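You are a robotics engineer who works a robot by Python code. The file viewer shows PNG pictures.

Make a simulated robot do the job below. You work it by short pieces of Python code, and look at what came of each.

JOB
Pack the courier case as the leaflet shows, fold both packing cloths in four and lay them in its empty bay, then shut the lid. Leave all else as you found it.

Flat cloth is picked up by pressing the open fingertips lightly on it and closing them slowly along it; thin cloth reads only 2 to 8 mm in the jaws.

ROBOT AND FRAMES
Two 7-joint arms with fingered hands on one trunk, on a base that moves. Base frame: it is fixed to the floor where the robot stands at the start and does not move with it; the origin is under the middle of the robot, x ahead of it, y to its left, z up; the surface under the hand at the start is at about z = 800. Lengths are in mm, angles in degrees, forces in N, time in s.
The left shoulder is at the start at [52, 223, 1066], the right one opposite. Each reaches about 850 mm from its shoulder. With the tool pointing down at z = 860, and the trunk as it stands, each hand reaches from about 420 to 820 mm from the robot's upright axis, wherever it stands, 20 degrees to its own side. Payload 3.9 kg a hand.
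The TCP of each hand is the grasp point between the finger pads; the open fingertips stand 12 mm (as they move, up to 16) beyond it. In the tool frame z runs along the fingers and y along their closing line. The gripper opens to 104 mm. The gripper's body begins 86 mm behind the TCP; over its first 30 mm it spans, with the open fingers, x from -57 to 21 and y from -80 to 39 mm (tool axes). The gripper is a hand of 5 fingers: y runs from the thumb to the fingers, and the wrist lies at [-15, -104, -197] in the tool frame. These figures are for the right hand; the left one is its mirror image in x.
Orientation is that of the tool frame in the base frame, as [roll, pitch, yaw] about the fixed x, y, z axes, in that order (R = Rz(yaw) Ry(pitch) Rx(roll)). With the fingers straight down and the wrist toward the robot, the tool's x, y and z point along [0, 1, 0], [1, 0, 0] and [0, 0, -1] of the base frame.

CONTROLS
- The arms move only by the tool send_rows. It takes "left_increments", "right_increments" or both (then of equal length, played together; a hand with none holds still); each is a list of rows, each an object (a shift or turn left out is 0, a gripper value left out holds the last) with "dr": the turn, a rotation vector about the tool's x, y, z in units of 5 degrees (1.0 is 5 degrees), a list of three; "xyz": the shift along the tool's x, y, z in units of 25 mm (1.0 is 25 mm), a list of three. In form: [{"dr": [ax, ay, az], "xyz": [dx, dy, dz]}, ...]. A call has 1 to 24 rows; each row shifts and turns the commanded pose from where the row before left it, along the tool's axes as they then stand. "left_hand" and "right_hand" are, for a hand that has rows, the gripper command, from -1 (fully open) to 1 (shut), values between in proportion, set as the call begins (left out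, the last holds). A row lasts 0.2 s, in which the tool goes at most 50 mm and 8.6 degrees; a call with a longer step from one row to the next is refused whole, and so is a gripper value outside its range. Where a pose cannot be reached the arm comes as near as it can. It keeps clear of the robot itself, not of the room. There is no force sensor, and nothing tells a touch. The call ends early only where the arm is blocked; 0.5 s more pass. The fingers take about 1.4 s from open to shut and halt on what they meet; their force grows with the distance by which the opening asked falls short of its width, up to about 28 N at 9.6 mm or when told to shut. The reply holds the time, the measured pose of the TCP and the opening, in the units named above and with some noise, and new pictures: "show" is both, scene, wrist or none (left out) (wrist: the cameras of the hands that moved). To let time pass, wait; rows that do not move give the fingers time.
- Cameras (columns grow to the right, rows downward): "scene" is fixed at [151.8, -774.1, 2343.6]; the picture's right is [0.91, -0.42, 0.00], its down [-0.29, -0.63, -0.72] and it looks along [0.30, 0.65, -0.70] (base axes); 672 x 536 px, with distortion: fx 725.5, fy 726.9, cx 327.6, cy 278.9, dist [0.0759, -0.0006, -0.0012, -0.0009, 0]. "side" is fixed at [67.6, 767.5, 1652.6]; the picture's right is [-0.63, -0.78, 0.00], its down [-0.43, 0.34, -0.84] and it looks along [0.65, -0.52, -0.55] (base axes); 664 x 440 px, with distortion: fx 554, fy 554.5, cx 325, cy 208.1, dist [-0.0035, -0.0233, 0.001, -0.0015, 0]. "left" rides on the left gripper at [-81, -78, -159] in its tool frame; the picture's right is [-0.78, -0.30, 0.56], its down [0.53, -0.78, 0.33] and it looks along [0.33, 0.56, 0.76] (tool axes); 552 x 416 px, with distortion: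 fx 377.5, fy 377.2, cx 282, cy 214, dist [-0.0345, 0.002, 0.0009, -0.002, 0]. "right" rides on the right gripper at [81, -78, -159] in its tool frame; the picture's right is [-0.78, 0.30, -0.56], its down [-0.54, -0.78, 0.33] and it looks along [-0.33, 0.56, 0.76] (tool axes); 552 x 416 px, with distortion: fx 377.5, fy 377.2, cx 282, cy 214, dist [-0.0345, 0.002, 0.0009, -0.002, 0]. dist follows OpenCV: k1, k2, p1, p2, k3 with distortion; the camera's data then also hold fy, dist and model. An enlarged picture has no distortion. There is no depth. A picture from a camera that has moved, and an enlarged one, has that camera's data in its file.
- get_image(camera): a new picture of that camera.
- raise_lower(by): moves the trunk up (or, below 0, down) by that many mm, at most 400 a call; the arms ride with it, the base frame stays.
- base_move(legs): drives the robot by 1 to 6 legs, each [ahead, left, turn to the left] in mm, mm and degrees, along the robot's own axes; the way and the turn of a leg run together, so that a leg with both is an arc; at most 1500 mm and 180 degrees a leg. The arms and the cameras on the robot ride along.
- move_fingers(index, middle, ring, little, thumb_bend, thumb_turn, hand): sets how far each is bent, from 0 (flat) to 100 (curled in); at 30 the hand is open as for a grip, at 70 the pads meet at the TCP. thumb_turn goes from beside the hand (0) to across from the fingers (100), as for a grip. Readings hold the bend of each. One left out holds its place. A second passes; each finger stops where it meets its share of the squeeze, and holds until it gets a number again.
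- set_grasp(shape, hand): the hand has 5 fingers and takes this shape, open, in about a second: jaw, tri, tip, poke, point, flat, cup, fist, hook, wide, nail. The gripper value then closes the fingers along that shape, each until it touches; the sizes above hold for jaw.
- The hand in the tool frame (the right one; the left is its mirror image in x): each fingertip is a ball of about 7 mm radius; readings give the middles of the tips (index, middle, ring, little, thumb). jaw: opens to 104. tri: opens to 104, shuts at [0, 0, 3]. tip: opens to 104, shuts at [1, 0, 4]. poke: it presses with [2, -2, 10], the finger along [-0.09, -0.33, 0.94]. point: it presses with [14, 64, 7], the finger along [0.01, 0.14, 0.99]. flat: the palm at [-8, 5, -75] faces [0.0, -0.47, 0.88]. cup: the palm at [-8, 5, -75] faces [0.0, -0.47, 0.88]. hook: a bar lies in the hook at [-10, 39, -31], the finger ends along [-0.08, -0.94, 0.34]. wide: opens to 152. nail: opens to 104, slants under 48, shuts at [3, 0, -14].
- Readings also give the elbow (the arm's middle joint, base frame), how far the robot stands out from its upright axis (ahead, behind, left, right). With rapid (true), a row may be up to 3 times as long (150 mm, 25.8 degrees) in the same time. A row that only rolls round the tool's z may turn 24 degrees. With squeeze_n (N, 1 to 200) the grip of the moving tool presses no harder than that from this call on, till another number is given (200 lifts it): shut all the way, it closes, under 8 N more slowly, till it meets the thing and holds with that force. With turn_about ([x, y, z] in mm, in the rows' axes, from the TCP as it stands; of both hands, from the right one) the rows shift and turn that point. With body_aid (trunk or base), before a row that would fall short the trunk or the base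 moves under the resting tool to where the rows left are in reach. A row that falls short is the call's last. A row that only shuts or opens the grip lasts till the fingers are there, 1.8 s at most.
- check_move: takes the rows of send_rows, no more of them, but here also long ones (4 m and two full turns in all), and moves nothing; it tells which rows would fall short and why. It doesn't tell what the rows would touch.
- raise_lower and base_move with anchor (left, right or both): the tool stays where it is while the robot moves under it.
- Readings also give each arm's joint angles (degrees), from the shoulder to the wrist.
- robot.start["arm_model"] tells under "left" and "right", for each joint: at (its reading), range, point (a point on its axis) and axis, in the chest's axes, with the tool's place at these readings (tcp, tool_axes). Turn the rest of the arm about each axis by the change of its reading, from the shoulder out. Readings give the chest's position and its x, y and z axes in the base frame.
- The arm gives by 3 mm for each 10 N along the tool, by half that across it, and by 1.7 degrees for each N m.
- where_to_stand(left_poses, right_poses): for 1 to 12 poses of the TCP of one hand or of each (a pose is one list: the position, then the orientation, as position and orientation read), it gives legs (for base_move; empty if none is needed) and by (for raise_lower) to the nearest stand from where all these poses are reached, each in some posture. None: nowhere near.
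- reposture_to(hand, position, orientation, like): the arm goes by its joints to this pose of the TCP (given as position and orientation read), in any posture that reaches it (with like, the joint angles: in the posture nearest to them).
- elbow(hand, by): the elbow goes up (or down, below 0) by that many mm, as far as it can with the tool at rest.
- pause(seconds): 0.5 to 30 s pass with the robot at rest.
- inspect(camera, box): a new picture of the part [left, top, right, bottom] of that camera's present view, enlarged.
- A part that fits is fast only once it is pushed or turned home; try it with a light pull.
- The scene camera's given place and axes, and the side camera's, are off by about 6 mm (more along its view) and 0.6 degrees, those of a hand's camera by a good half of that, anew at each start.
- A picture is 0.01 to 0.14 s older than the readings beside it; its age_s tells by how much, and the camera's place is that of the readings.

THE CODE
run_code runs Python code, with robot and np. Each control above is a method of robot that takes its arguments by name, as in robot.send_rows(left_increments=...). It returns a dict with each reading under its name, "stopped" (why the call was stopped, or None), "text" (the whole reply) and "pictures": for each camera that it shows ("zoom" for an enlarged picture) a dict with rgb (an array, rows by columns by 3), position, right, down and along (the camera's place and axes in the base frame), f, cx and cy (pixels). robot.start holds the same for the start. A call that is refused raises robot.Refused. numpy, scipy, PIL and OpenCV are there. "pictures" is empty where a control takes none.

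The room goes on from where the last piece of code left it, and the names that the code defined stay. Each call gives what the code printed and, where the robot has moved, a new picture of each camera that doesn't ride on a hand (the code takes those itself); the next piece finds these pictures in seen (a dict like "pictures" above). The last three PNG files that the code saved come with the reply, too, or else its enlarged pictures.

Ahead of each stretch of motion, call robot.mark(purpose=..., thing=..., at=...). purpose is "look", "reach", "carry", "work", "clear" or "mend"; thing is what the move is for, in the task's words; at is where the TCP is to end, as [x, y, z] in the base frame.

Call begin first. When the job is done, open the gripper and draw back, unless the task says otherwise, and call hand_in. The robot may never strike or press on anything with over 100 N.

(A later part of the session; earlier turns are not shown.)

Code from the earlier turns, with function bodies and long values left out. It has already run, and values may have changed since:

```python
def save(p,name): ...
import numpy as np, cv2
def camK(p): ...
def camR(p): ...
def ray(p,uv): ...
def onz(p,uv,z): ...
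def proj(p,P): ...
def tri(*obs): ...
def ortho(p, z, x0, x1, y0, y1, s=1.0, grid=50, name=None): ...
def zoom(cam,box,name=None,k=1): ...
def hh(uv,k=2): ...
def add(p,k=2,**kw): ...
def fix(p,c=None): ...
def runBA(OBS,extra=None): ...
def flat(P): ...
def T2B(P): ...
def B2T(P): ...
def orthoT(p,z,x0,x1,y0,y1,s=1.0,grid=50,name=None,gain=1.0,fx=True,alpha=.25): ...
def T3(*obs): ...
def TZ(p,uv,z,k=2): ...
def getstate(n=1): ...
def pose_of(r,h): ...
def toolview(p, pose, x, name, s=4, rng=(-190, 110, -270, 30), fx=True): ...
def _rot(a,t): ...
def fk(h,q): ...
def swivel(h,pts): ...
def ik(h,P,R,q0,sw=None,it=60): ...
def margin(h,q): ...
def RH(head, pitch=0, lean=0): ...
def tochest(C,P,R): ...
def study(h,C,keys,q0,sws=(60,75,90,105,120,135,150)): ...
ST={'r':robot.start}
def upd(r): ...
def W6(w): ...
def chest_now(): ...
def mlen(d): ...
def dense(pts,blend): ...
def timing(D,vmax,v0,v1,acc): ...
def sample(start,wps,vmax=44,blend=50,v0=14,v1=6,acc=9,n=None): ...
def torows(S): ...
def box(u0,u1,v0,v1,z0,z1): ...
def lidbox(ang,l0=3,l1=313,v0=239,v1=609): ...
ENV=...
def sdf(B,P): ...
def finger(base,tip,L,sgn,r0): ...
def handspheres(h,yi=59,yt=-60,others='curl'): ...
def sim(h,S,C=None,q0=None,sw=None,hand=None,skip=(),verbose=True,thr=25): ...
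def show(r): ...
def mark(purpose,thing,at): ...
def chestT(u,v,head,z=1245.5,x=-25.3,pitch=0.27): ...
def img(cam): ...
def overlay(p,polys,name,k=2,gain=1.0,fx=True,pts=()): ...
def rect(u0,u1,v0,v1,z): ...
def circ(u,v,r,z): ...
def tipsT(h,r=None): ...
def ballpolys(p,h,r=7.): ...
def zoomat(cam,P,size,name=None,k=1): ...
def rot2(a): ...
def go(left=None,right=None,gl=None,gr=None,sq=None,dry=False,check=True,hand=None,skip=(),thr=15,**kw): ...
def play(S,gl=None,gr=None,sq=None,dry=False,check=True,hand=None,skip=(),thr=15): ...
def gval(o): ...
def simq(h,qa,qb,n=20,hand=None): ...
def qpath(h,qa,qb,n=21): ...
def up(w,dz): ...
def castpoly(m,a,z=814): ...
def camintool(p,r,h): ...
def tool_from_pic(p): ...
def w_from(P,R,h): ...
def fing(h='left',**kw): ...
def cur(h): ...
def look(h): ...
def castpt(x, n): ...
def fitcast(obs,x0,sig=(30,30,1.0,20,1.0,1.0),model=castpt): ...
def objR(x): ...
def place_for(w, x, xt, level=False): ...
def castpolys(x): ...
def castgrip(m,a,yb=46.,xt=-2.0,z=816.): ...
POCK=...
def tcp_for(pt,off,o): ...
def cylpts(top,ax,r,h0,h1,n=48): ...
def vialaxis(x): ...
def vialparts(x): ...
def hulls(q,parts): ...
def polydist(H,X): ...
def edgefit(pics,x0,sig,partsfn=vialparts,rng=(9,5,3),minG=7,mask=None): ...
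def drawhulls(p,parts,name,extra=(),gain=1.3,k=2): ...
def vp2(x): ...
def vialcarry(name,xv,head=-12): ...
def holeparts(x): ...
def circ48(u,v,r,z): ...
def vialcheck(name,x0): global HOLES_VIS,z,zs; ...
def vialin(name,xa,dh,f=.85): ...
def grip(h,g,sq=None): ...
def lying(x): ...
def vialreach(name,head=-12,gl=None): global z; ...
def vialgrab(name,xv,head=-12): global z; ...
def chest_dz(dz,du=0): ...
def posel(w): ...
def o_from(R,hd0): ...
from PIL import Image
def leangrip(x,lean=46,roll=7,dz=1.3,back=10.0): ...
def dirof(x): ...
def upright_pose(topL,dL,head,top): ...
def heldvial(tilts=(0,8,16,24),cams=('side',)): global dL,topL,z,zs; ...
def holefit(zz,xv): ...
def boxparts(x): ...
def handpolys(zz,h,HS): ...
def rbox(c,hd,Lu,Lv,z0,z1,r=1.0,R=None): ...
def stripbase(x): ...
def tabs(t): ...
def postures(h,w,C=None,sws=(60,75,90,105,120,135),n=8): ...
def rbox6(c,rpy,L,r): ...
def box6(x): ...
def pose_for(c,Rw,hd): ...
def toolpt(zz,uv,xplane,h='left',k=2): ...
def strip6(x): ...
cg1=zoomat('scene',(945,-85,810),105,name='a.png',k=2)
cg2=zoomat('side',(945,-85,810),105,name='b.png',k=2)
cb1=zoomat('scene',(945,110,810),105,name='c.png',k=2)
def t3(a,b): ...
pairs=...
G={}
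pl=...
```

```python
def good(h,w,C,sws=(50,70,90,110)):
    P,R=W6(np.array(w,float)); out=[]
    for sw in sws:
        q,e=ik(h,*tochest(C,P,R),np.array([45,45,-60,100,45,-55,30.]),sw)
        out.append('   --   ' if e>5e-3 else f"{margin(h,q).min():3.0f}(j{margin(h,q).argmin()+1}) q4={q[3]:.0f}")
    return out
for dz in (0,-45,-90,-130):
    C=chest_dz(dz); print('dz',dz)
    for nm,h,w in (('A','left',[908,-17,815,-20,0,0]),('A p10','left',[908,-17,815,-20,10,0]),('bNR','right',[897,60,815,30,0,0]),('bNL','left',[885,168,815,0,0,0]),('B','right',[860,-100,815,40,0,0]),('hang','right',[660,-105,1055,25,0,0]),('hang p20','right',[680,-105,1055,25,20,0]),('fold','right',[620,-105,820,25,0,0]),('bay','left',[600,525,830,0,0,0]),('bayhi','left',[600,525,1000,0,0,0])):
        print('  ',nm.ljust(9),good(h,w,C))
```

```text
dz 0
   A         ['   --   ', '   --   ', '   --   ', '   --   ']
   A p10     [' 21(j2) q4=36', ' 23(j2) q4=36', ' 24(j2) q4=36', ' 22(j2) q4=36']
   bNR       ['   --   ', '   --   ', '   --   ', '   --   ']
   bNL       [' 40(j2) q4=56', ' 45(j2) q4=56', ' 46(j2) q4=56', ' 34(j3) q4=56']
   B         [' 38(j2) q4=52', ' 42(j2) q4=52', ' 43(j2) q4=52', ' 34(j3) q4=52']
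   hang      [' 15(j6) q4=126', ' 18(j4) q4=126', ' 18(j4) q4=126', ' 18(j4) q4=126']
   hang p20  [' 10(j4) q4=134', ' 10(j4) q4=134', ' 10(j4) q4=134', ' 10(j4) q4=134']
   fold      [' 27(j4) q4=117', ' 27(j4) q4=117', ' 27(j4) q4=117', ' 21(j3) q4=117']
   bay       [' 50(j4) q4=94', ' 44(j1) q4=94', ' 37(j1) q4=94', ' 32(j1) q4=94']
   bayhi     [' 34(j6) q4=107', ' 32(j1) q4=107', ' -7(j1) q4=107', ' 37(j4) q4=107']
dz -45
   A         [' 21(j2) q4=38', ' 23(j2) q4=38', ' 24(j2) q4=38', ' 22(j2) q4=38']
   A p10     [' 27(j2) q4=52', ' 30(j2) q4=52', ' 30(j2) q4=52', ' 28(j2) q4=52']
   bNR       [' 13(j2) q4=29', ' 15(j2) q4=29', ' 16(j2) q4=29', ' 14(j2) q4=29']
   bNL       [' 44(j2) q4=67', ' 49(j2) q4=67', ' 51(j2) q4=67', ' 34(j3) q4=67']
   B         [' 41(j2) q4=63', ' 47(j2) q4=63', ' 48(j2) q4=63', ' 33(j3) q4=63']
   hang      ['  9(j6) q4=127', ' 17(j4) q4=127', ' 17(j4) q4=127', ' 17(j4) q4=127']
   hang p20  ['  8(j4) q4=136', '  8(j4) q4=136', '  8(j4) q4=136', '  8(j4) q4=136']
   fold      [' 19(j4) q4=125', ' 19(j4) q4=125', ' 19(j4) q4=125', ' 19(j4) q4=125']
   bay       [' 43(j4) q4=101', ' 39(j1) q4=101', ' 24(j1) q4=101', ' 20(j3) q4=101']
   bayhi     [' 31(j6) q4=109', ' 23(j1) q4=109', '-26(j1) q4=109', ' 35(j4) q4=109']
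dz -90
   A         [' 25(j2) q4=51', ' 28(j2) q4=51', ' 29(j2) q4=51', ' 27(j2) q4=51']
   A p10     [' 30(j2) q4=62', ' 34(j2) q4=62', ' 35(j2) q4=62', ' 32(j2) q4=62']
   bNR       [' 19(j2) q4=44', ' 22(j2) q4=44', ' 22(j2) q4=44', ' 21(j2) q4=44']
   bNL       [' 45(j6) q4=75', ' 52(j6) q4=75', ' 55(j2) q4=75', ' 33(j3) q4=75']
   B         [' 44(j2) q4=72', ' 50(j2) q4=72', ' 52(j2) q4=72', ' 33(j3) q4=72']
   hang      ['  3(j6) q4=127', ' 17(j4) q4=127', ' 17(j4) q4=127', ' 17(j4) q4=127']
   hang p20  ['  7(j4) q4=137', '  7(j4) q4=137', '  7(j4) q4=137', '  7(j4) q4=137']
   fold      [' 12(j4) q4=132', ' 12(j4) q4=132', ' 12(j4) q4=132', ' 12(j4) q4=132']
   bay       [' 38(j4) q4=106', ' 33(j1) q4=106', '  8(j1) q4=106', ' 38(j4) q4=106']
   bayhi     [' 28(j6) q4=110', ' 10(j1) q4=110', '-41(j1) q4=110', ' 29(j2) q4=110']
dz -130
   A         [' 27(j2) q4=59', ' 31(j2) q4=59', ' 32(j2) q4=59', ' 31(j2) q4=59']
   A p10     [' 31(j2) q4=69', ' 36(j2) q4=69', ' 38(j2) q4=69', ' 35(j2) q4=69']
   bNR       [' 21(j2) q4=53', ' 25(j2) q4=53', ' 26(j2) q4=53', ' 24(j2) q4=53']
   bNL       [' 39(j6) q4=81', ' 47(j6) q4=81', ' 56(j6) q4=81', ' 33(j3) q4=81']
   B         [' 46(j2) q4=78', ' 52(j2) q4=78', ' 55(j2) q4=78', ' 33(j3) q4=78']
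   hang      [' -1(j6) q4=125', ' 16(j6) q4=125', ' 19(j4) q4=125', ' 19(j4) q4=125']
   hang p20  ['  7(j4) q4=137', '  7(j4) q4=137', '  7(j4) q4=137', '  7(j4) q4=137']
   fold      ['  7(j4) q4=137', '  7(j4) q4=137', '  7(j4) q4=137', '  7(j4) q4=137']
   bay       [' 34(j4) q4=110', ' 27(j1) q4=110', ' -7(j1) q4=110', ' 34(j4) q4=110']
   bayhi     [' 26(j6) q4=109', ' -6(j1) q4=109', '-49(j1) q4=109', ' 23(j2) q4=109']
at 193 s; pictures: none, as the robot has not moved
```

```python
ENV['strip2']=box(518,539,325,427,800,839)
w=cur('left'); a=w+[0,0.5,62,0,0,0]; m=np.r_[640,235,935,35,0,0]; via=np.r_[770,55,945,-15,0,0]
wpsL=[a,m,via]; kwL=dict(vmax=44,v0=8,v1=10,acc=10,blend=40)
go(left=wpsL,dry=True,hand={'left':handspheres('left',57,-60)},thr=25,skip=('foam','strip2'),**kwL)
qa=np.array(ST['r']['right_joint angles'])
for tgt in ([560,-330,1040,0,0,0],[600,-300,1020,10,0,0],[520,-420,1050,-20,0,0]):
    for sw in (70,90):
        qb,e=ik('right',*tochest(chest_now(),*W6(np.array(tgt,float))),np.array([45,70,-60,130,45,-55,50.]),sw)
        print(tgt,sw,np.round(qb),round(margin('right',qb).min()),np.round(qpath('right',qa,qb)))
```

```text
left n=17 margin(8, 'j6', 3) fails[] q_end [  85   30 -101   97   49  -57   67] {'table/index': (19.9, 0), 'table/thumb': (20.8, 0), 'cfront/curled': (8.4, 0), 'cdiv/index': (1.5, 0), 'redbox/thumb': (-0.5, 0)}
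every row is in reach
left fingertips at the last pose, as now bent (base frame): [[799.0, 211.0, 941.0], [739.0, 222.0, 1002.0], [738.0, 239.0, 1010.0], [737.0, 251.0, 1015.0], [681.0, 218.0, 943.0]]
[560, -330, 1040, 0, 0, 0] 70 [-14.  71.  21. 145.  57. -83.  45.] -1 [ 44. 268.   0.]
[560, -330, 1040, 0, 0, 0] 90 [ 94.  96. -96. 145.  59. -67.  56.] -1 [ 69. 198.   0.]
[600, -300, 1020, 10, 0, 0] 70 [ 10.  69.  -7. 138.  56. -78.  38.] 6 [ 15. 250.   0.]
[600, -300, 1020, 10, 0, 0] 90 [ 59.  86. -64. 138.  57. -62.  49.] 6 [ 34. 196.   0.]
[520, -420, 1050, -20, 0, 0] 70 [-47.  63.  60. 144.  58. -85.  48.] 0 [ 57. 341.   0.]
[520, -420, 1050, -20, 0, 0] 90 [ 89. 112. -88. 144.  60. -69.  59.] 0 [105. 216.   0.]
at 193 s; pictures: scene, side
```

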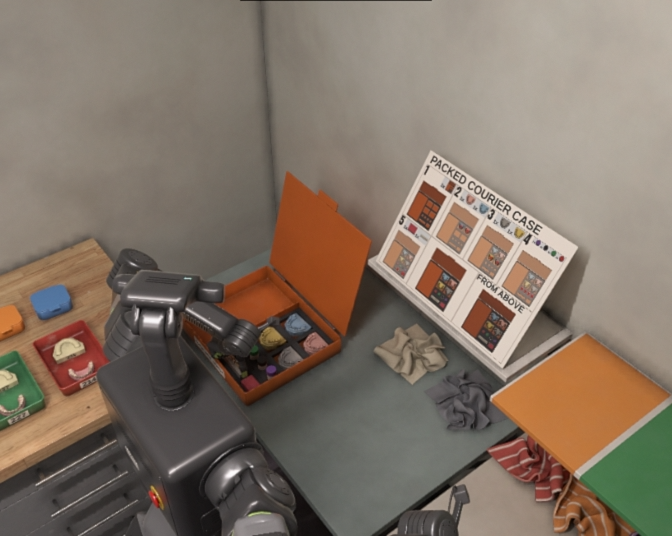

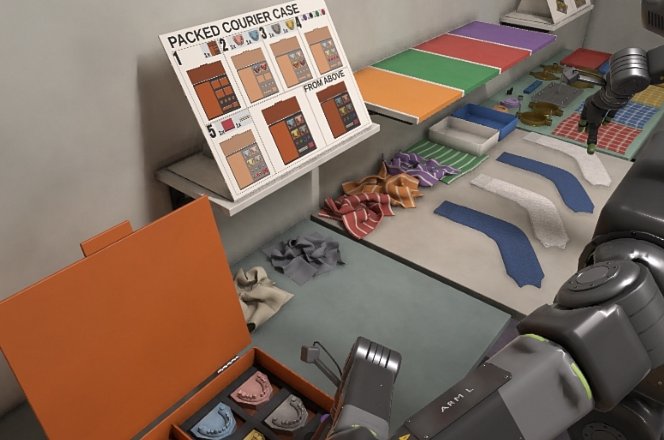

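```python
r=go(left=wpsL,**kwL)
mark('reach','grey cloth',[908,-17,815])
r=robot.raise_lower(by=-70); upd(r); print(r['stopped'],cur('left'),cur('right'),r['left_joint angles'],r['right_joint angles'],B2T(r['left_elbow']),B2T(r['right_elbow']),swivel('left',fk('left',r['left_joint angles'])[2]))
zs=zoomat('scene',(545,345,825),90); drawhulls(zs,strip6([528.55,375.7,814.8,0,0,90])+box6([528.3,281.5,817.2,0,0,0]),'b.png')
p=look('left'); Image.fromarray(p['rgb']).resize((1104,832)).save('a.png')
```

```text
t=197.1 rows=17 stopped=None
 left: [767.9  56.5 943.3 -14.9  -0.    0.1] err [-2.1  1.5 -1.7  0.1 -0.   0.1] open 98.8 q [ 77  31 -90  98  45 -64  62] sw 87 elbow [ 538.8  367.1 1178.7]
None [768.3  55.4 874.4 -14.9   0.1   0.1] [ 481.9 -539.9 1031.7  -64.9   -0.3    0.1] [55.6, 26.1, -59.6, 100.2, 32.9, -79.3, 44.5] [36.7, 135.2, -49.1, 135.2, -108.2, 58.2, -85.2] [514.9 347.3 999.6] [ 152.4 -470.9 1364.2] 58.715191826877124
at 199 s; pictures: scene, side, b.png, a.png
```

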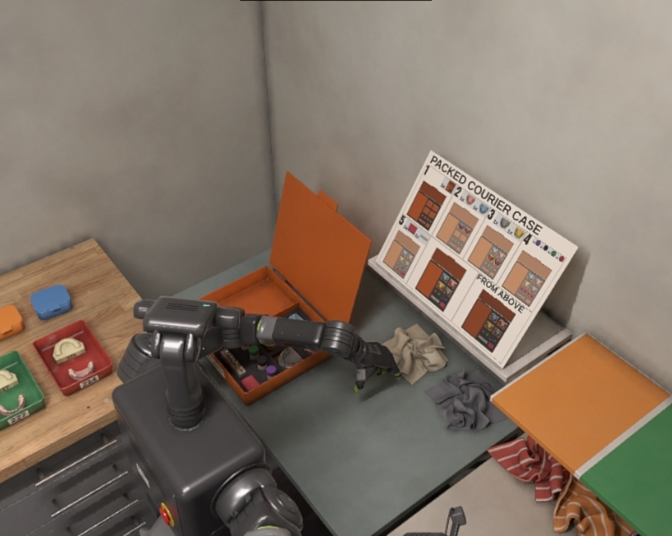

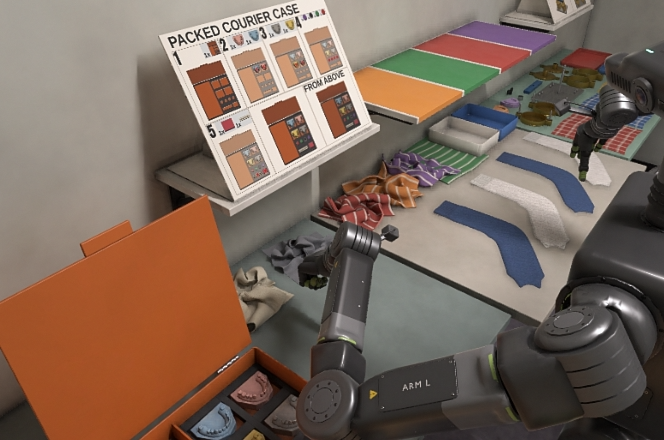

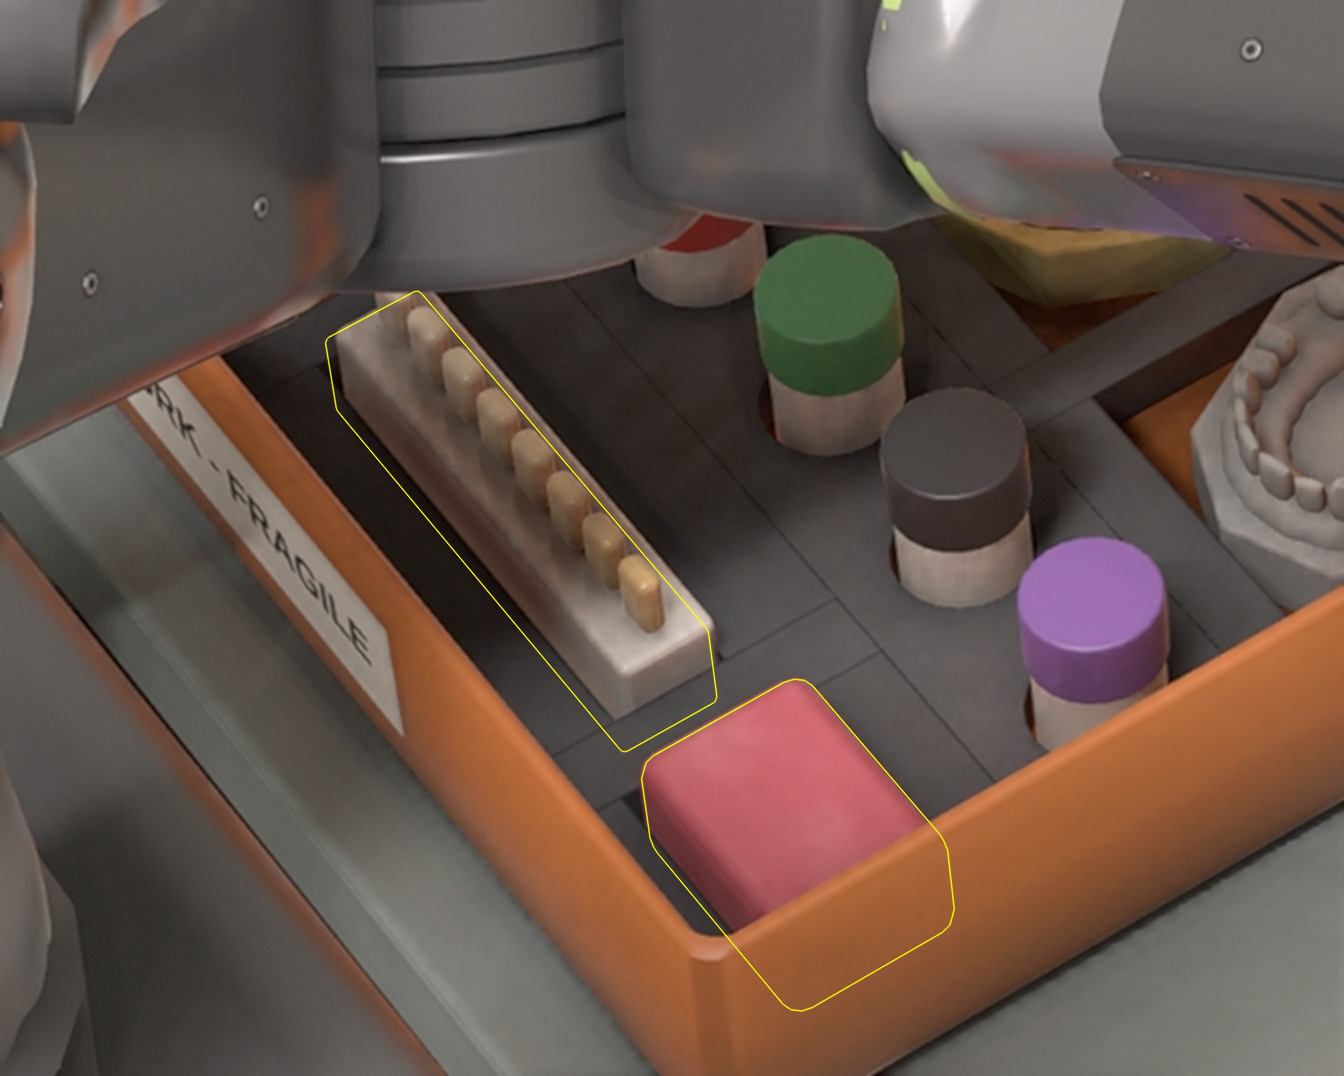

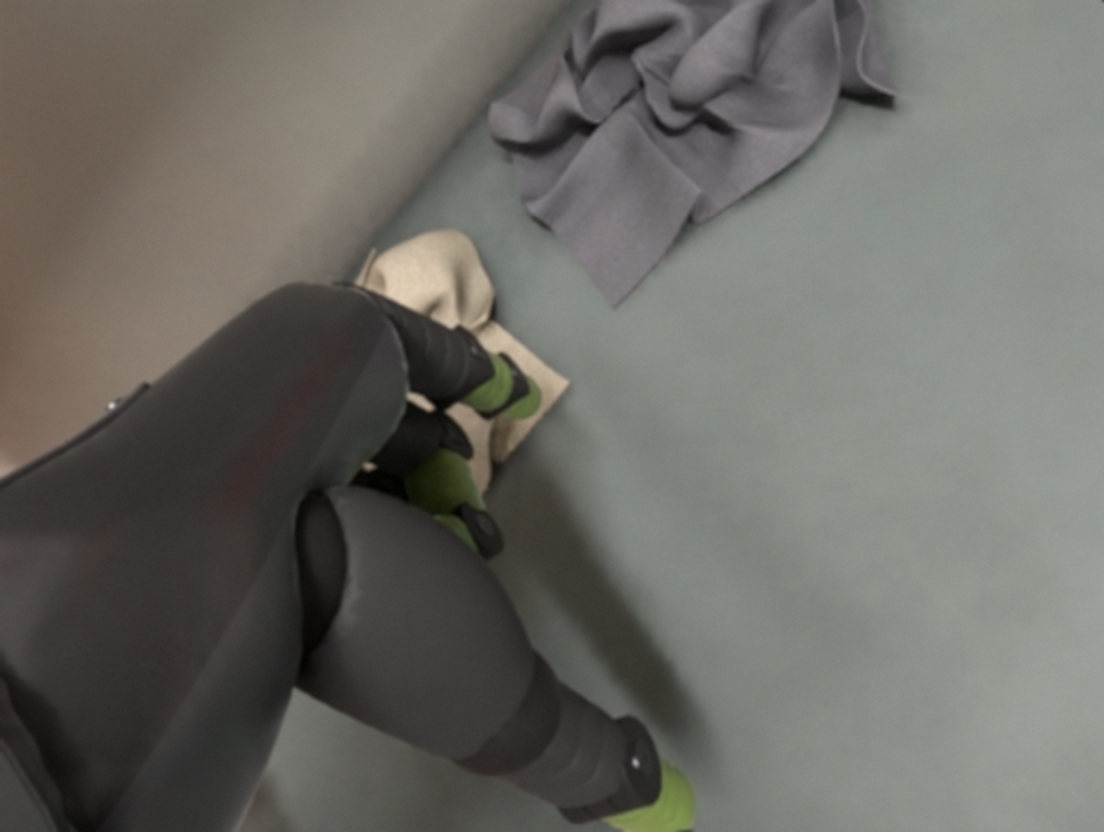

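```python
zs=zoomat('scene',(528,376,822),56)
def striptop(x): return [rbox6([x[0],x[1],x[2]-1.5],[x[3],x[4],x[5]],[100.2,20.3,3.0],1.2)]
drawhulls(zs,striptop([530,375.7,826.8,0,0,90])+[np.array(POCK[4])],'b.png',gain=1.6)
qa=np.array(ST['r']['right_joint angles']); C=chest_now(); res=[]
for u in (600,660,720):
  for v in (-330,-260,-200):
    for zz_ in (900,950):
      for hd in (0,20,40):
        for sw in (80,100,115):
            tgt=np.array([u,v,zz_,hd,0,0.]); qb,e=ik('right',*tochest(C,*W6(tgt)),np.array([65,60,-80,120,55,-45,40.]),sw)
            if e>5e-3 or margin('right',qb).min()<10 or qb[5]>0: continue
            dm,dev,sink=qpath('right',qa,qb,n=11); res.append((round(dev),round(dm),round(sink),list(tgt[:4]),sw,np.round(qb).tolist()))
res=[x for x in res if x[1]>50]; res.sort(key=lambda x:x[0]); [print(x) for x in res[:14]]; print(len(res))
```

```text
(97, 84, 0, [np.float64(720.0), np.float64(-260.0), np.float64(900.0), np.float64(20.0)], 115, [117.0, 58.0, -137.0, 114.0, 59.0, -34.0, 53.0])
(103, 85, 0, [np.float64(720.0), np.float64(-200.0), np.float64(900.0), np.float64(20.0)], 115, [113.0, 50.0, -131.0, 116.0, 53.0, -39.0, 66.0])
(103, 54, 0, [np.float64(720.0), np.float64(-200.0), np.float64(950.0), np.float64(20.0)], 115, [121.0, 50.0, -132.0, 117.0, 64.0, -41.0, 60.0])
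(105, 75, 0, [np.float64(720.0), np.float64(-260.0), np.float64(900.0), np.float64(0.0)], 115, [115.0, 55.0, -134.0, 118.0, 48.0, -49.0, 83.0])
(110, 66, 0, [np.float64(720.0), np.float64(-260.0), np.float64(900.0), np.float64(40.0)], 115, [117.0, 59.0, -136.0, 107.0, 92.0, -26.0, 5.0])
(110, 66, 0, [np.float64(720.0), np.float64(-200.0), np.float64(900.0), np.float64(40.0)], 115, [113.0, 52.0, -131.0, 110.0, 77.0, -28.0, 25.0])
(111, 51, 0, [np.float64(720.0), np.float64(-200.0), np.float64(950.0), np.float64(40.0)], 115, [122.0, 52.0, -133.0, 112.0, 87.0, -31.0, 20.0])
(116, 73, 0, [np.float64(720.0), np.float64(-200.0), np.float64(900.0), np.float64(0.0)], 115, [111.0, 46.0, -128.0, 118.0, 48.0, -56.0, 91.0])
(118, 87, 0, [np.float64(660.0), np.float64(-200.0), np.float64(900.0), np.float64(20.0)], 115, [117.0, 55.0, -136.0, 128.0, 44.0, -44.0, 76.0])
(132, 71, 0, [np.float64(660.0), np.float64(-200.0), np.float64(950.0), np.float64(0.0)], 115, [123.0, 50.0, -132.0, 132.0, 52.0, -61.0, 94.0])
(134, 88, 0, [np.float64(660.0), np.float64(-200.0), np.float64(900.0), np.float64(0.0)], 115, [113.0, 49.0, -132.0, 131.0, 42.0, -61.0, 99.0])
(137, 52, 0, [np.float64(720.0), np.float64(-330.0), np.float64(900.0), np.float64(0.0)], 100, [98.0, 70.0, -111.0, 114.0, 52.0, -52.0, 60.0])
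(139, 63, 0, [np.float64(720.0), np.float64(-330.0), np.float64(900.0), np.float64(20.0)], 100, [98.0, 73.0, -111.0, 109.0, 71.0, -40.0, 26.0])
(140, 57, 0, [np.float64(720.0), np.float64(-260.0), np.float64(900.0), np.float64(20.0)], 100, [96.0, 65.0, -109.0, 114.0, 60.0, -45.0, 43.0])
32
at 199 s; pictures: b.png
```

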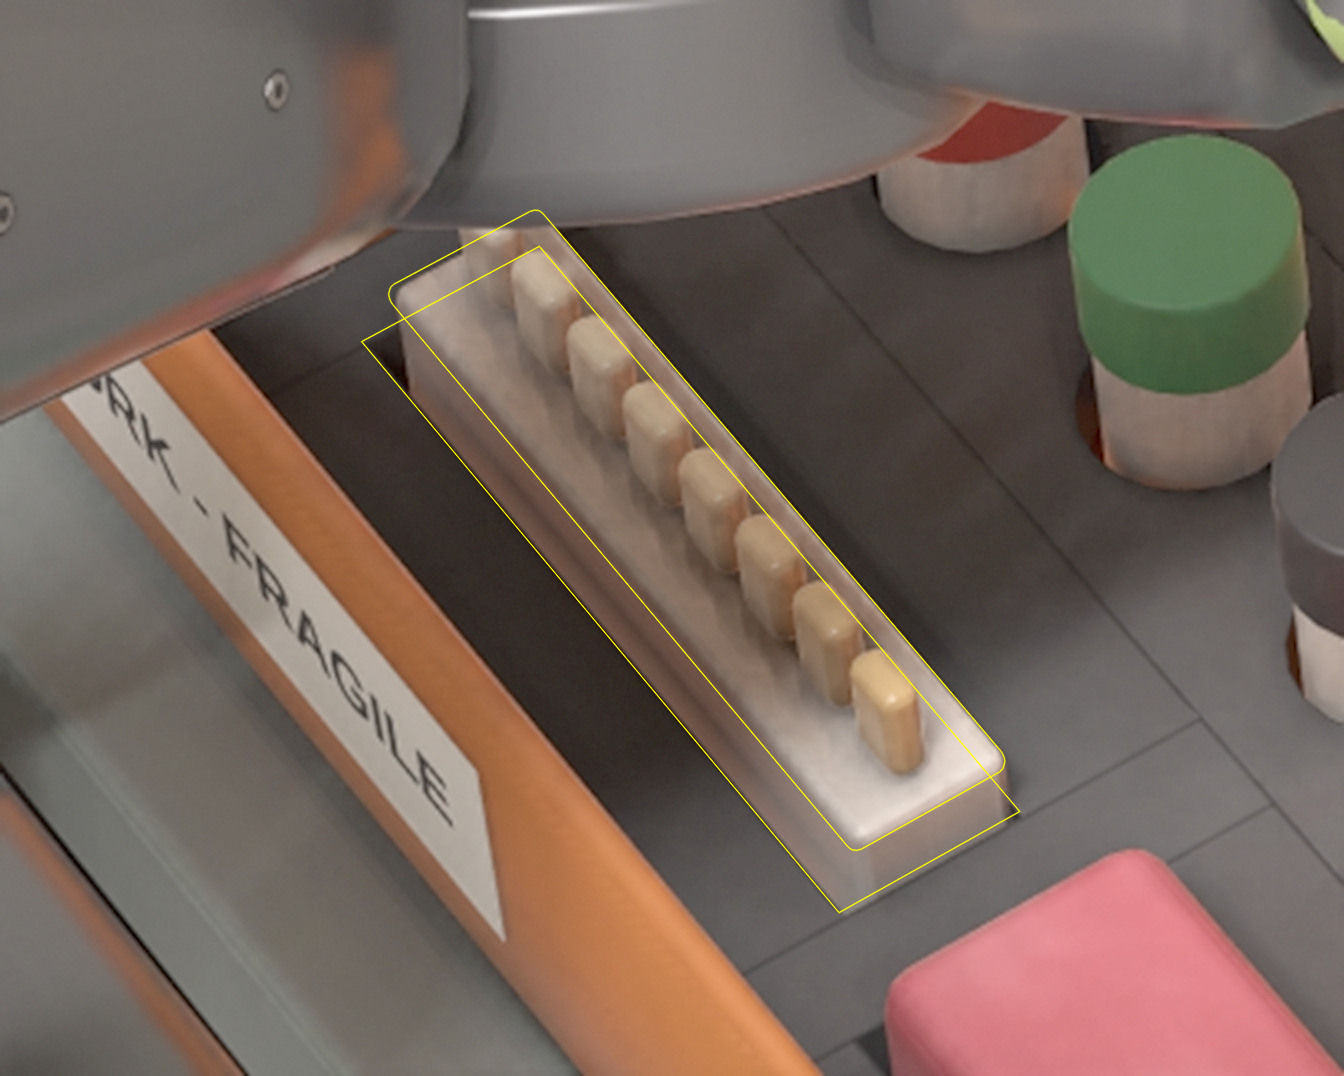

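```python
r=robot.elbow(hand='left',by=135); upd(r); print(r['stopped'],r['left_joint angles'],B2T(r['left_elbow']),swivel('left',fk('left',r['left_joint angles'])[2]))
r=robot.set_grasp(shape='tri',hand='left'); upd(r)
def hv(h): return np.array([np.cos(np.radians(h)),np.sin(np.radians(h))])
H=np.array([886.5,-8.5]); gA=np.r_[H+23.5*hv(-18),813.5,-18,0,0]; print(gA)
pre=up(gA,32); wps=[np.r_[860,5,862,-17,0,0],pre]; kw=dict(vmax=36,v0=10,v1=7,acc=10,blend=25)
sim('left',np.vstack([sample(cur('left'),wps,**kw),gA]),hand=handspheres('left',25,-26,'tri'),thr=30,skip=('table','greycloth','beigecloth'))
r=go(left=wps,gl=gval(36),sq=7,**kw); print(r['left_fingertips'])
p=look('left'); print(cur('left'))
z=zoomat('left',(905,-15,810),200); drawhulls(z,[],'a.png',ballpolys(z,'left',6.5)+[circ(*G['A'][:2],1.5,801.5)],gain=1.6)
zs=zoomat('scene',(905,-15,815),60); drawhulls(zs,[],'b.png',ballpolys(zs,'left',6.5),gain=1.6)
```

```text
None [84.8, 31.1, -98.6, 100.0, 46.9, -60.8, 67.5] [ 553.3  370.2 1130. ] 94.5070278277556
[908.8 -15.8 813.5 -18.    0.    0. ]
left n=8 margin(25, 'j2', 8) fails[] q_end [ 79   2 -98  42  66 -41  35] {'shelf/wrist': (17.3, 7)}
t=203.3 rows=7 stopped=None
 left: [908.7 -15.1 847.6 -18.2  -0.2  -0.4] err [-0.1  0.7  2.1 -0.2 -0.2 -0.4] open 36.1 q [ 81   5 -94  48  64 -46  35] sw 91 elbow [ 588.   223.2 1106.3]
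[[-8.4, 25.2, 4.6], [8.3, 24.9, 3.6], [24.6, -7.0, -56.1], [37.1, -8.0, -61.9], [-0.5, -25.1, 2.7]]
[908.5 -14.7 846.3 -18.1  -0.   -0.4]
at 203 s; pictures: scene, side, a.png, b.png
```

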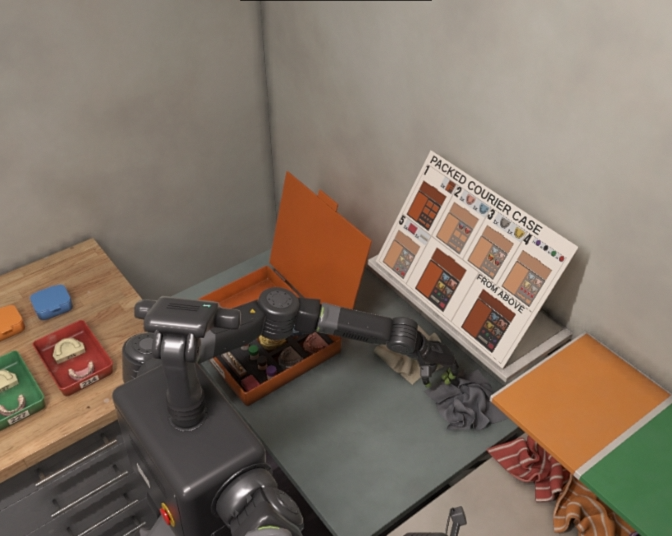

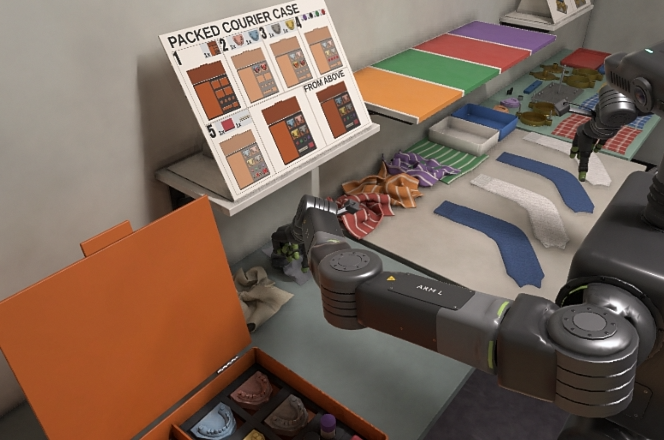

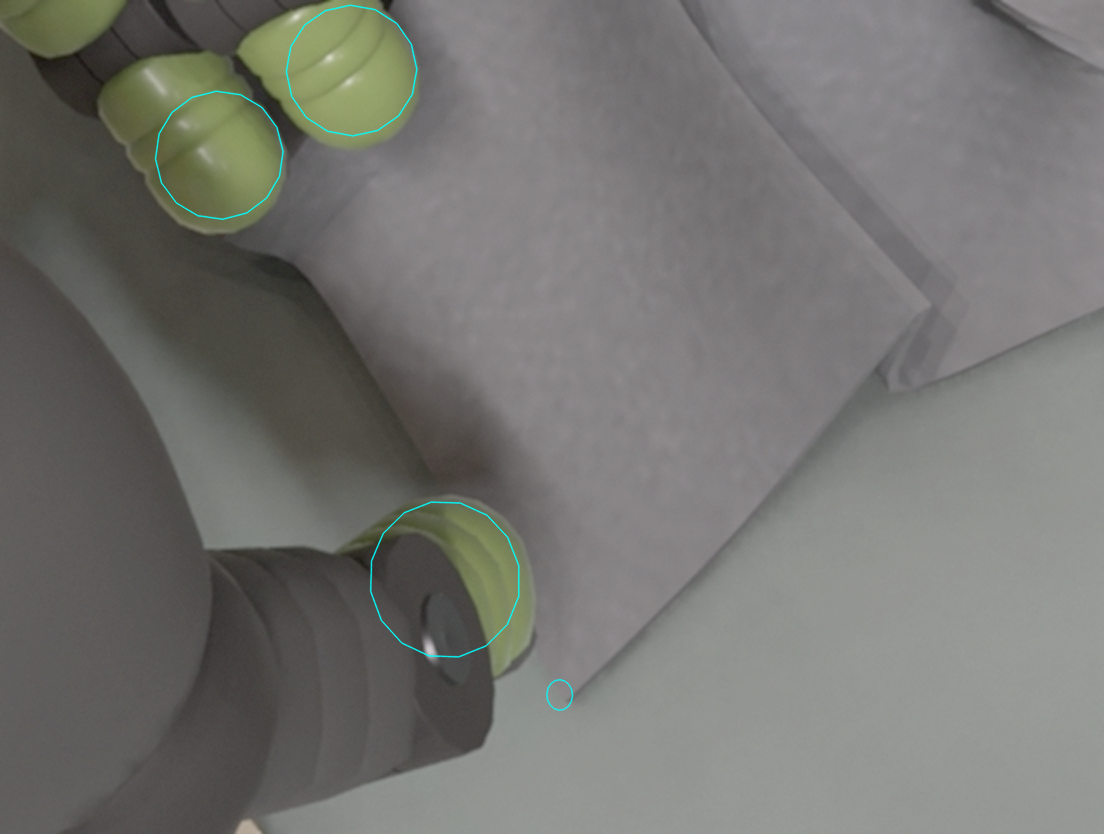

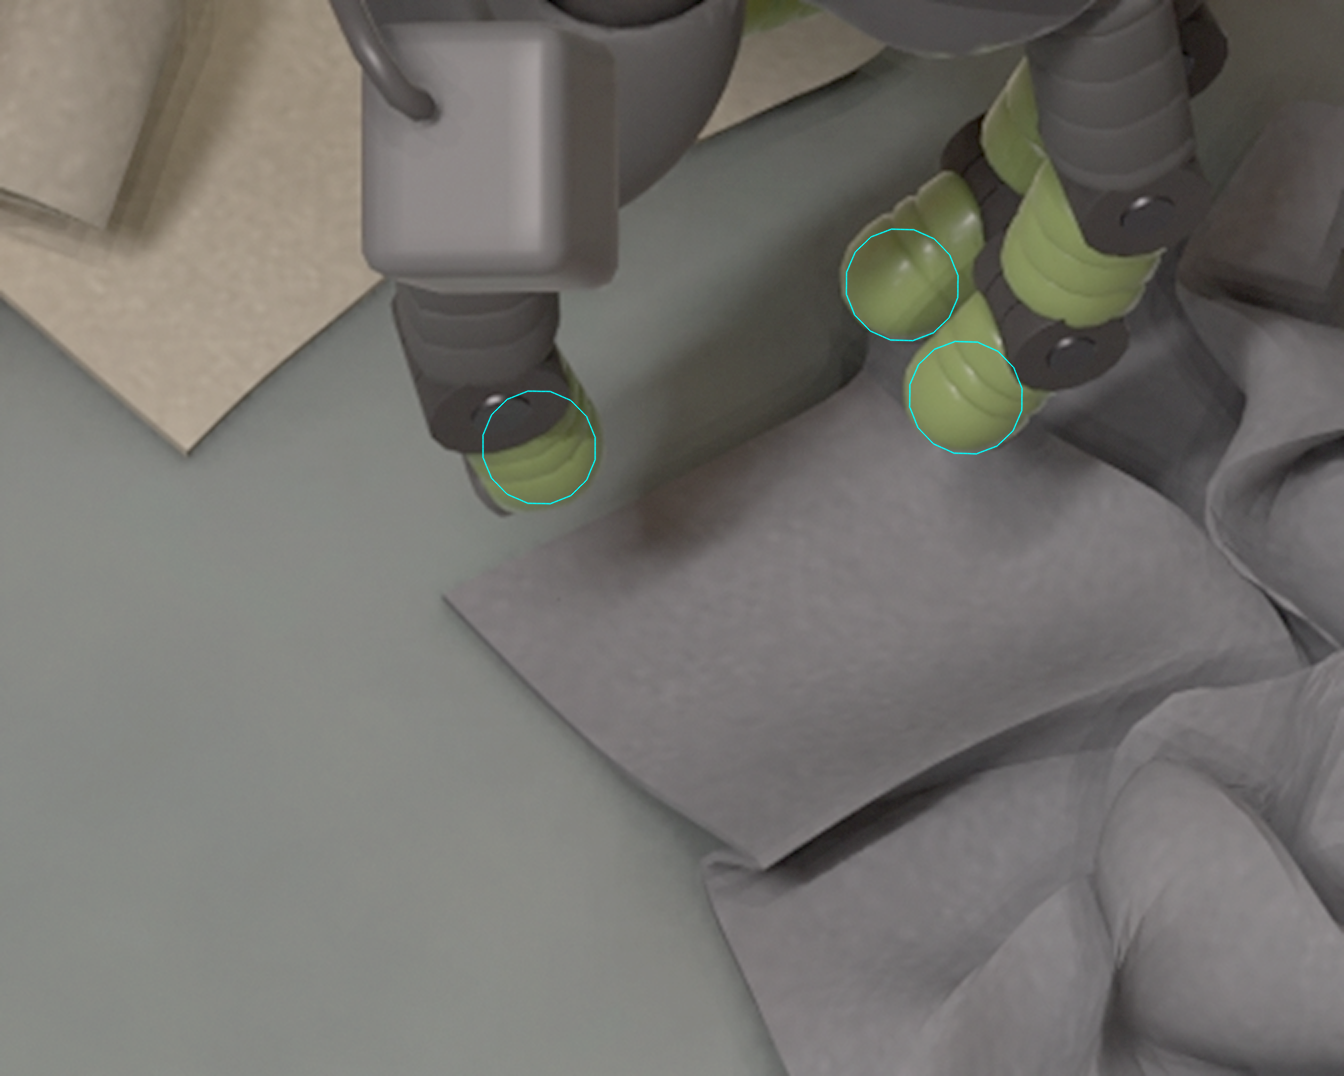

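```python
gA[2]=813.0
r=go(left=[up(gA,8),gA],vmax=14,v0=10,v1=3,acc=6,blend=3); print(r['left_fingertips'])
p=look('left'); print(cur('left'))
def closeups(h,P,sz=40,names=('a.png','b.png','c.png'),gain=1.6,hs=170):
    z=zoomat(h,P,hs); drawhulls(z,[],names[0],gain=gain)
    zs=zoomat('scene',P,sz); drawhulls(zs,[],names[1],gain=gain)
    zd=zoomat('side',P,sz*1.3); drawhulls(zd,[],names[2],gain=gain); return z,zs,zd
_=closeups('left',(908,-16,810))
```

```text
t=204.5 rows=4 stopped=None
 left: [909.5 -14.5 812.7 -18.2   0.    0.3] err [ 0.6  1.3 -0.3 -0.2  0.   0.3] open 36.1 q [ 78   2 -96  42  64 -42  34] sw 92 elbow [ 584.7  210.3 1086.3]
[[-8.4, 25.2, 4.6], [8.3, 24.9, 3.6], [24.6, -7.0, -56.1], [37.1, -8.0, -61.9], [-0.2, -25.6, 2.8]]
[909.4 -15.3 813.4 -18.2   0.1   0.2]
at 205 s; pictures: scene, side, a.png, b.png, c.png
```

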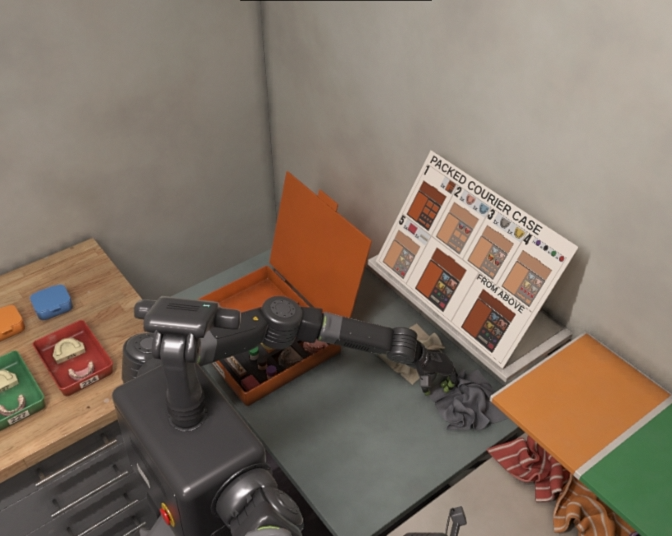

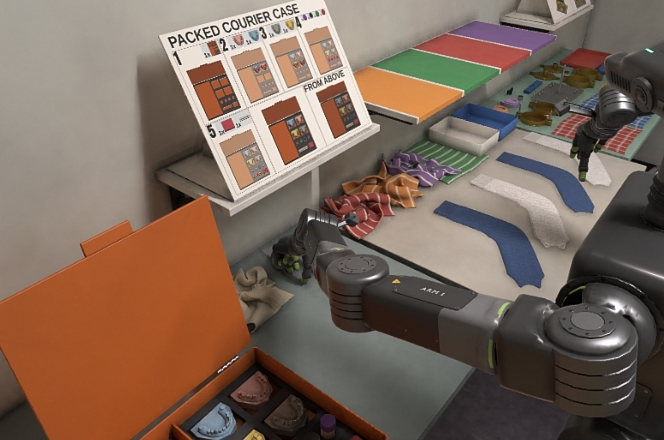

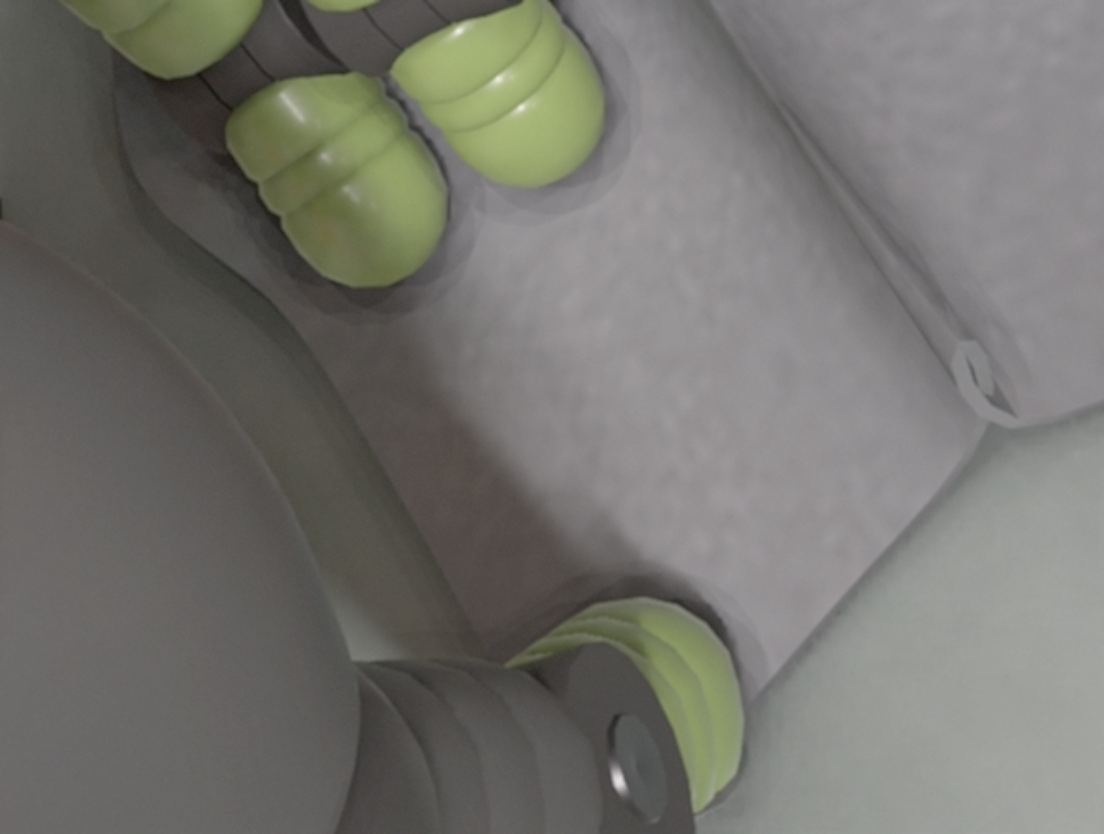

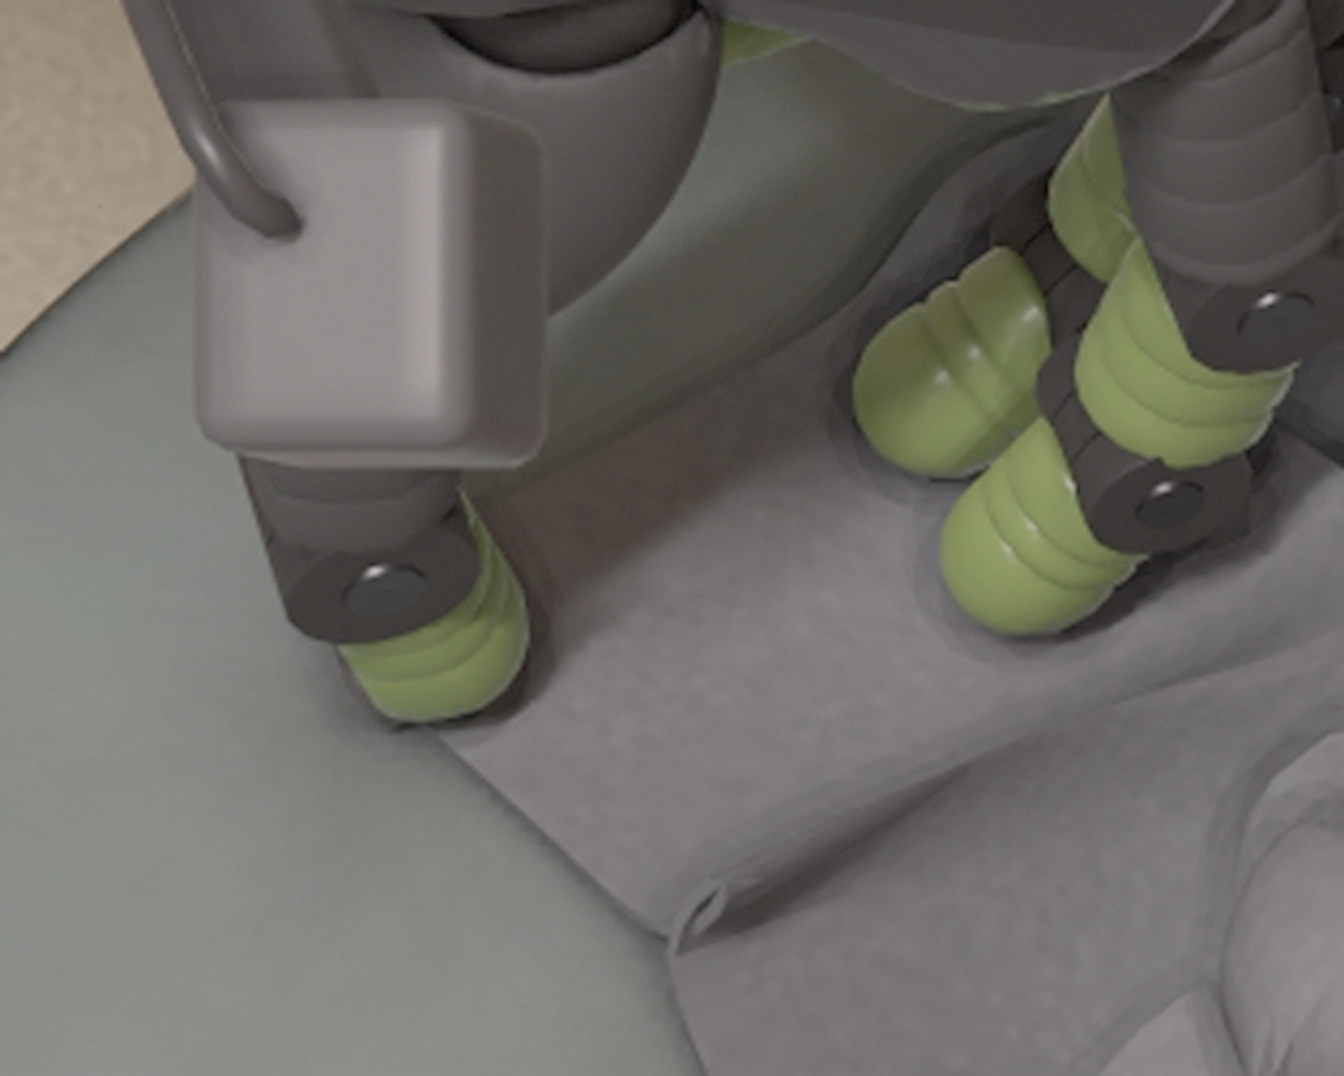

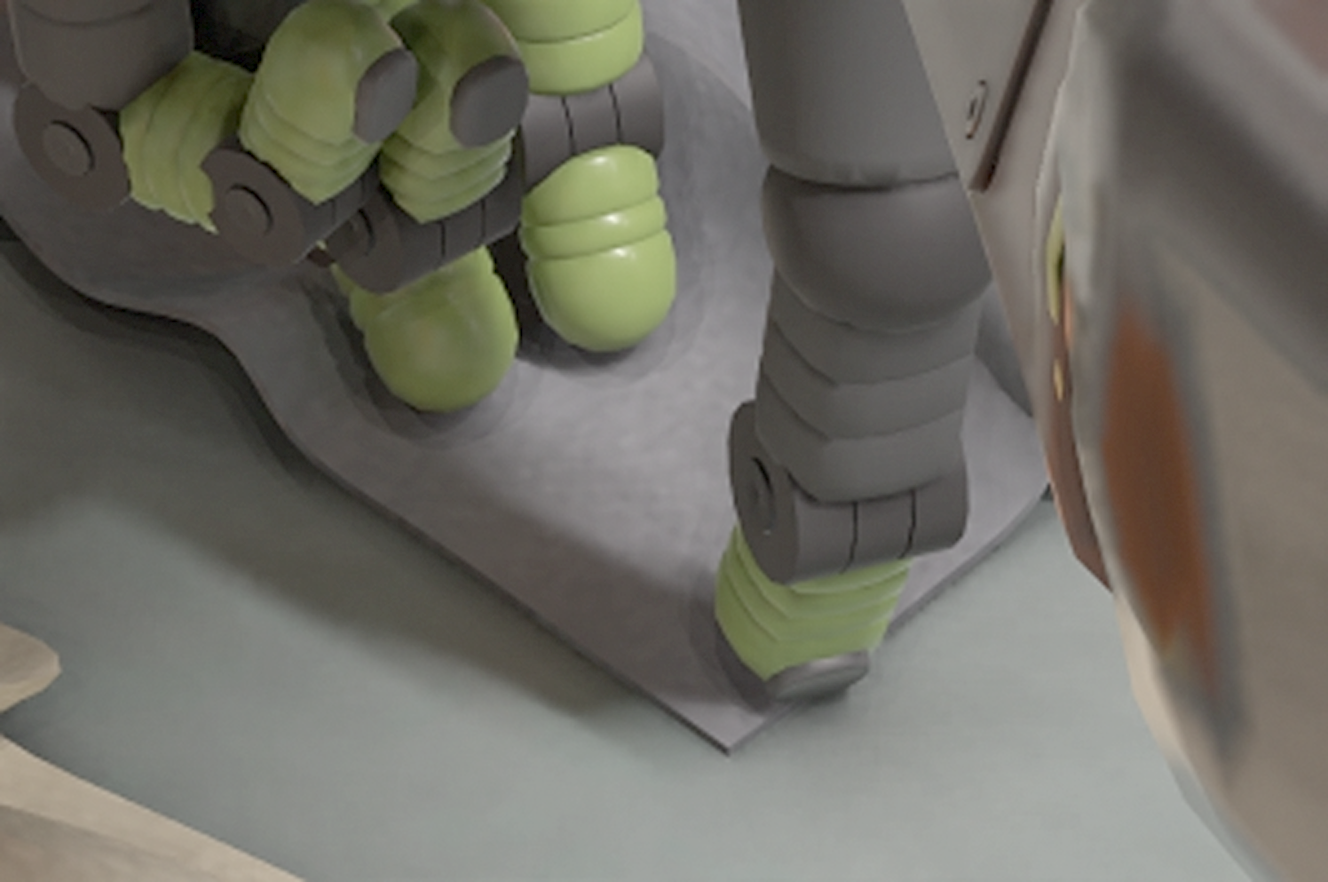

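```python
w=cur('left')
r=robot.send_rows(left_increments=torows(np.array([w,up(w,-1.0)]))+[{}],left_hand=1.0,squeeze_n=7); upd(r); print(r['time_s'],r['stopped'],r['left_opening'],r['left_fingertips'],cur('left'))
_=closeups('left',(908,-16,810))
```

```text
205.6 None 20.1 [[-8.9, 14.7, 4.2], [8.9, 15.9, 4.2], [24.6, -7.0, -56.1], [37.1, -8.0, -61.9], [0.0, -18.3, 3.2]] [908.9 -16.7 812.8 -18.2   0.    0.3]
at 207 s; pictures: scene, side, a.png, b.png, c.png
```

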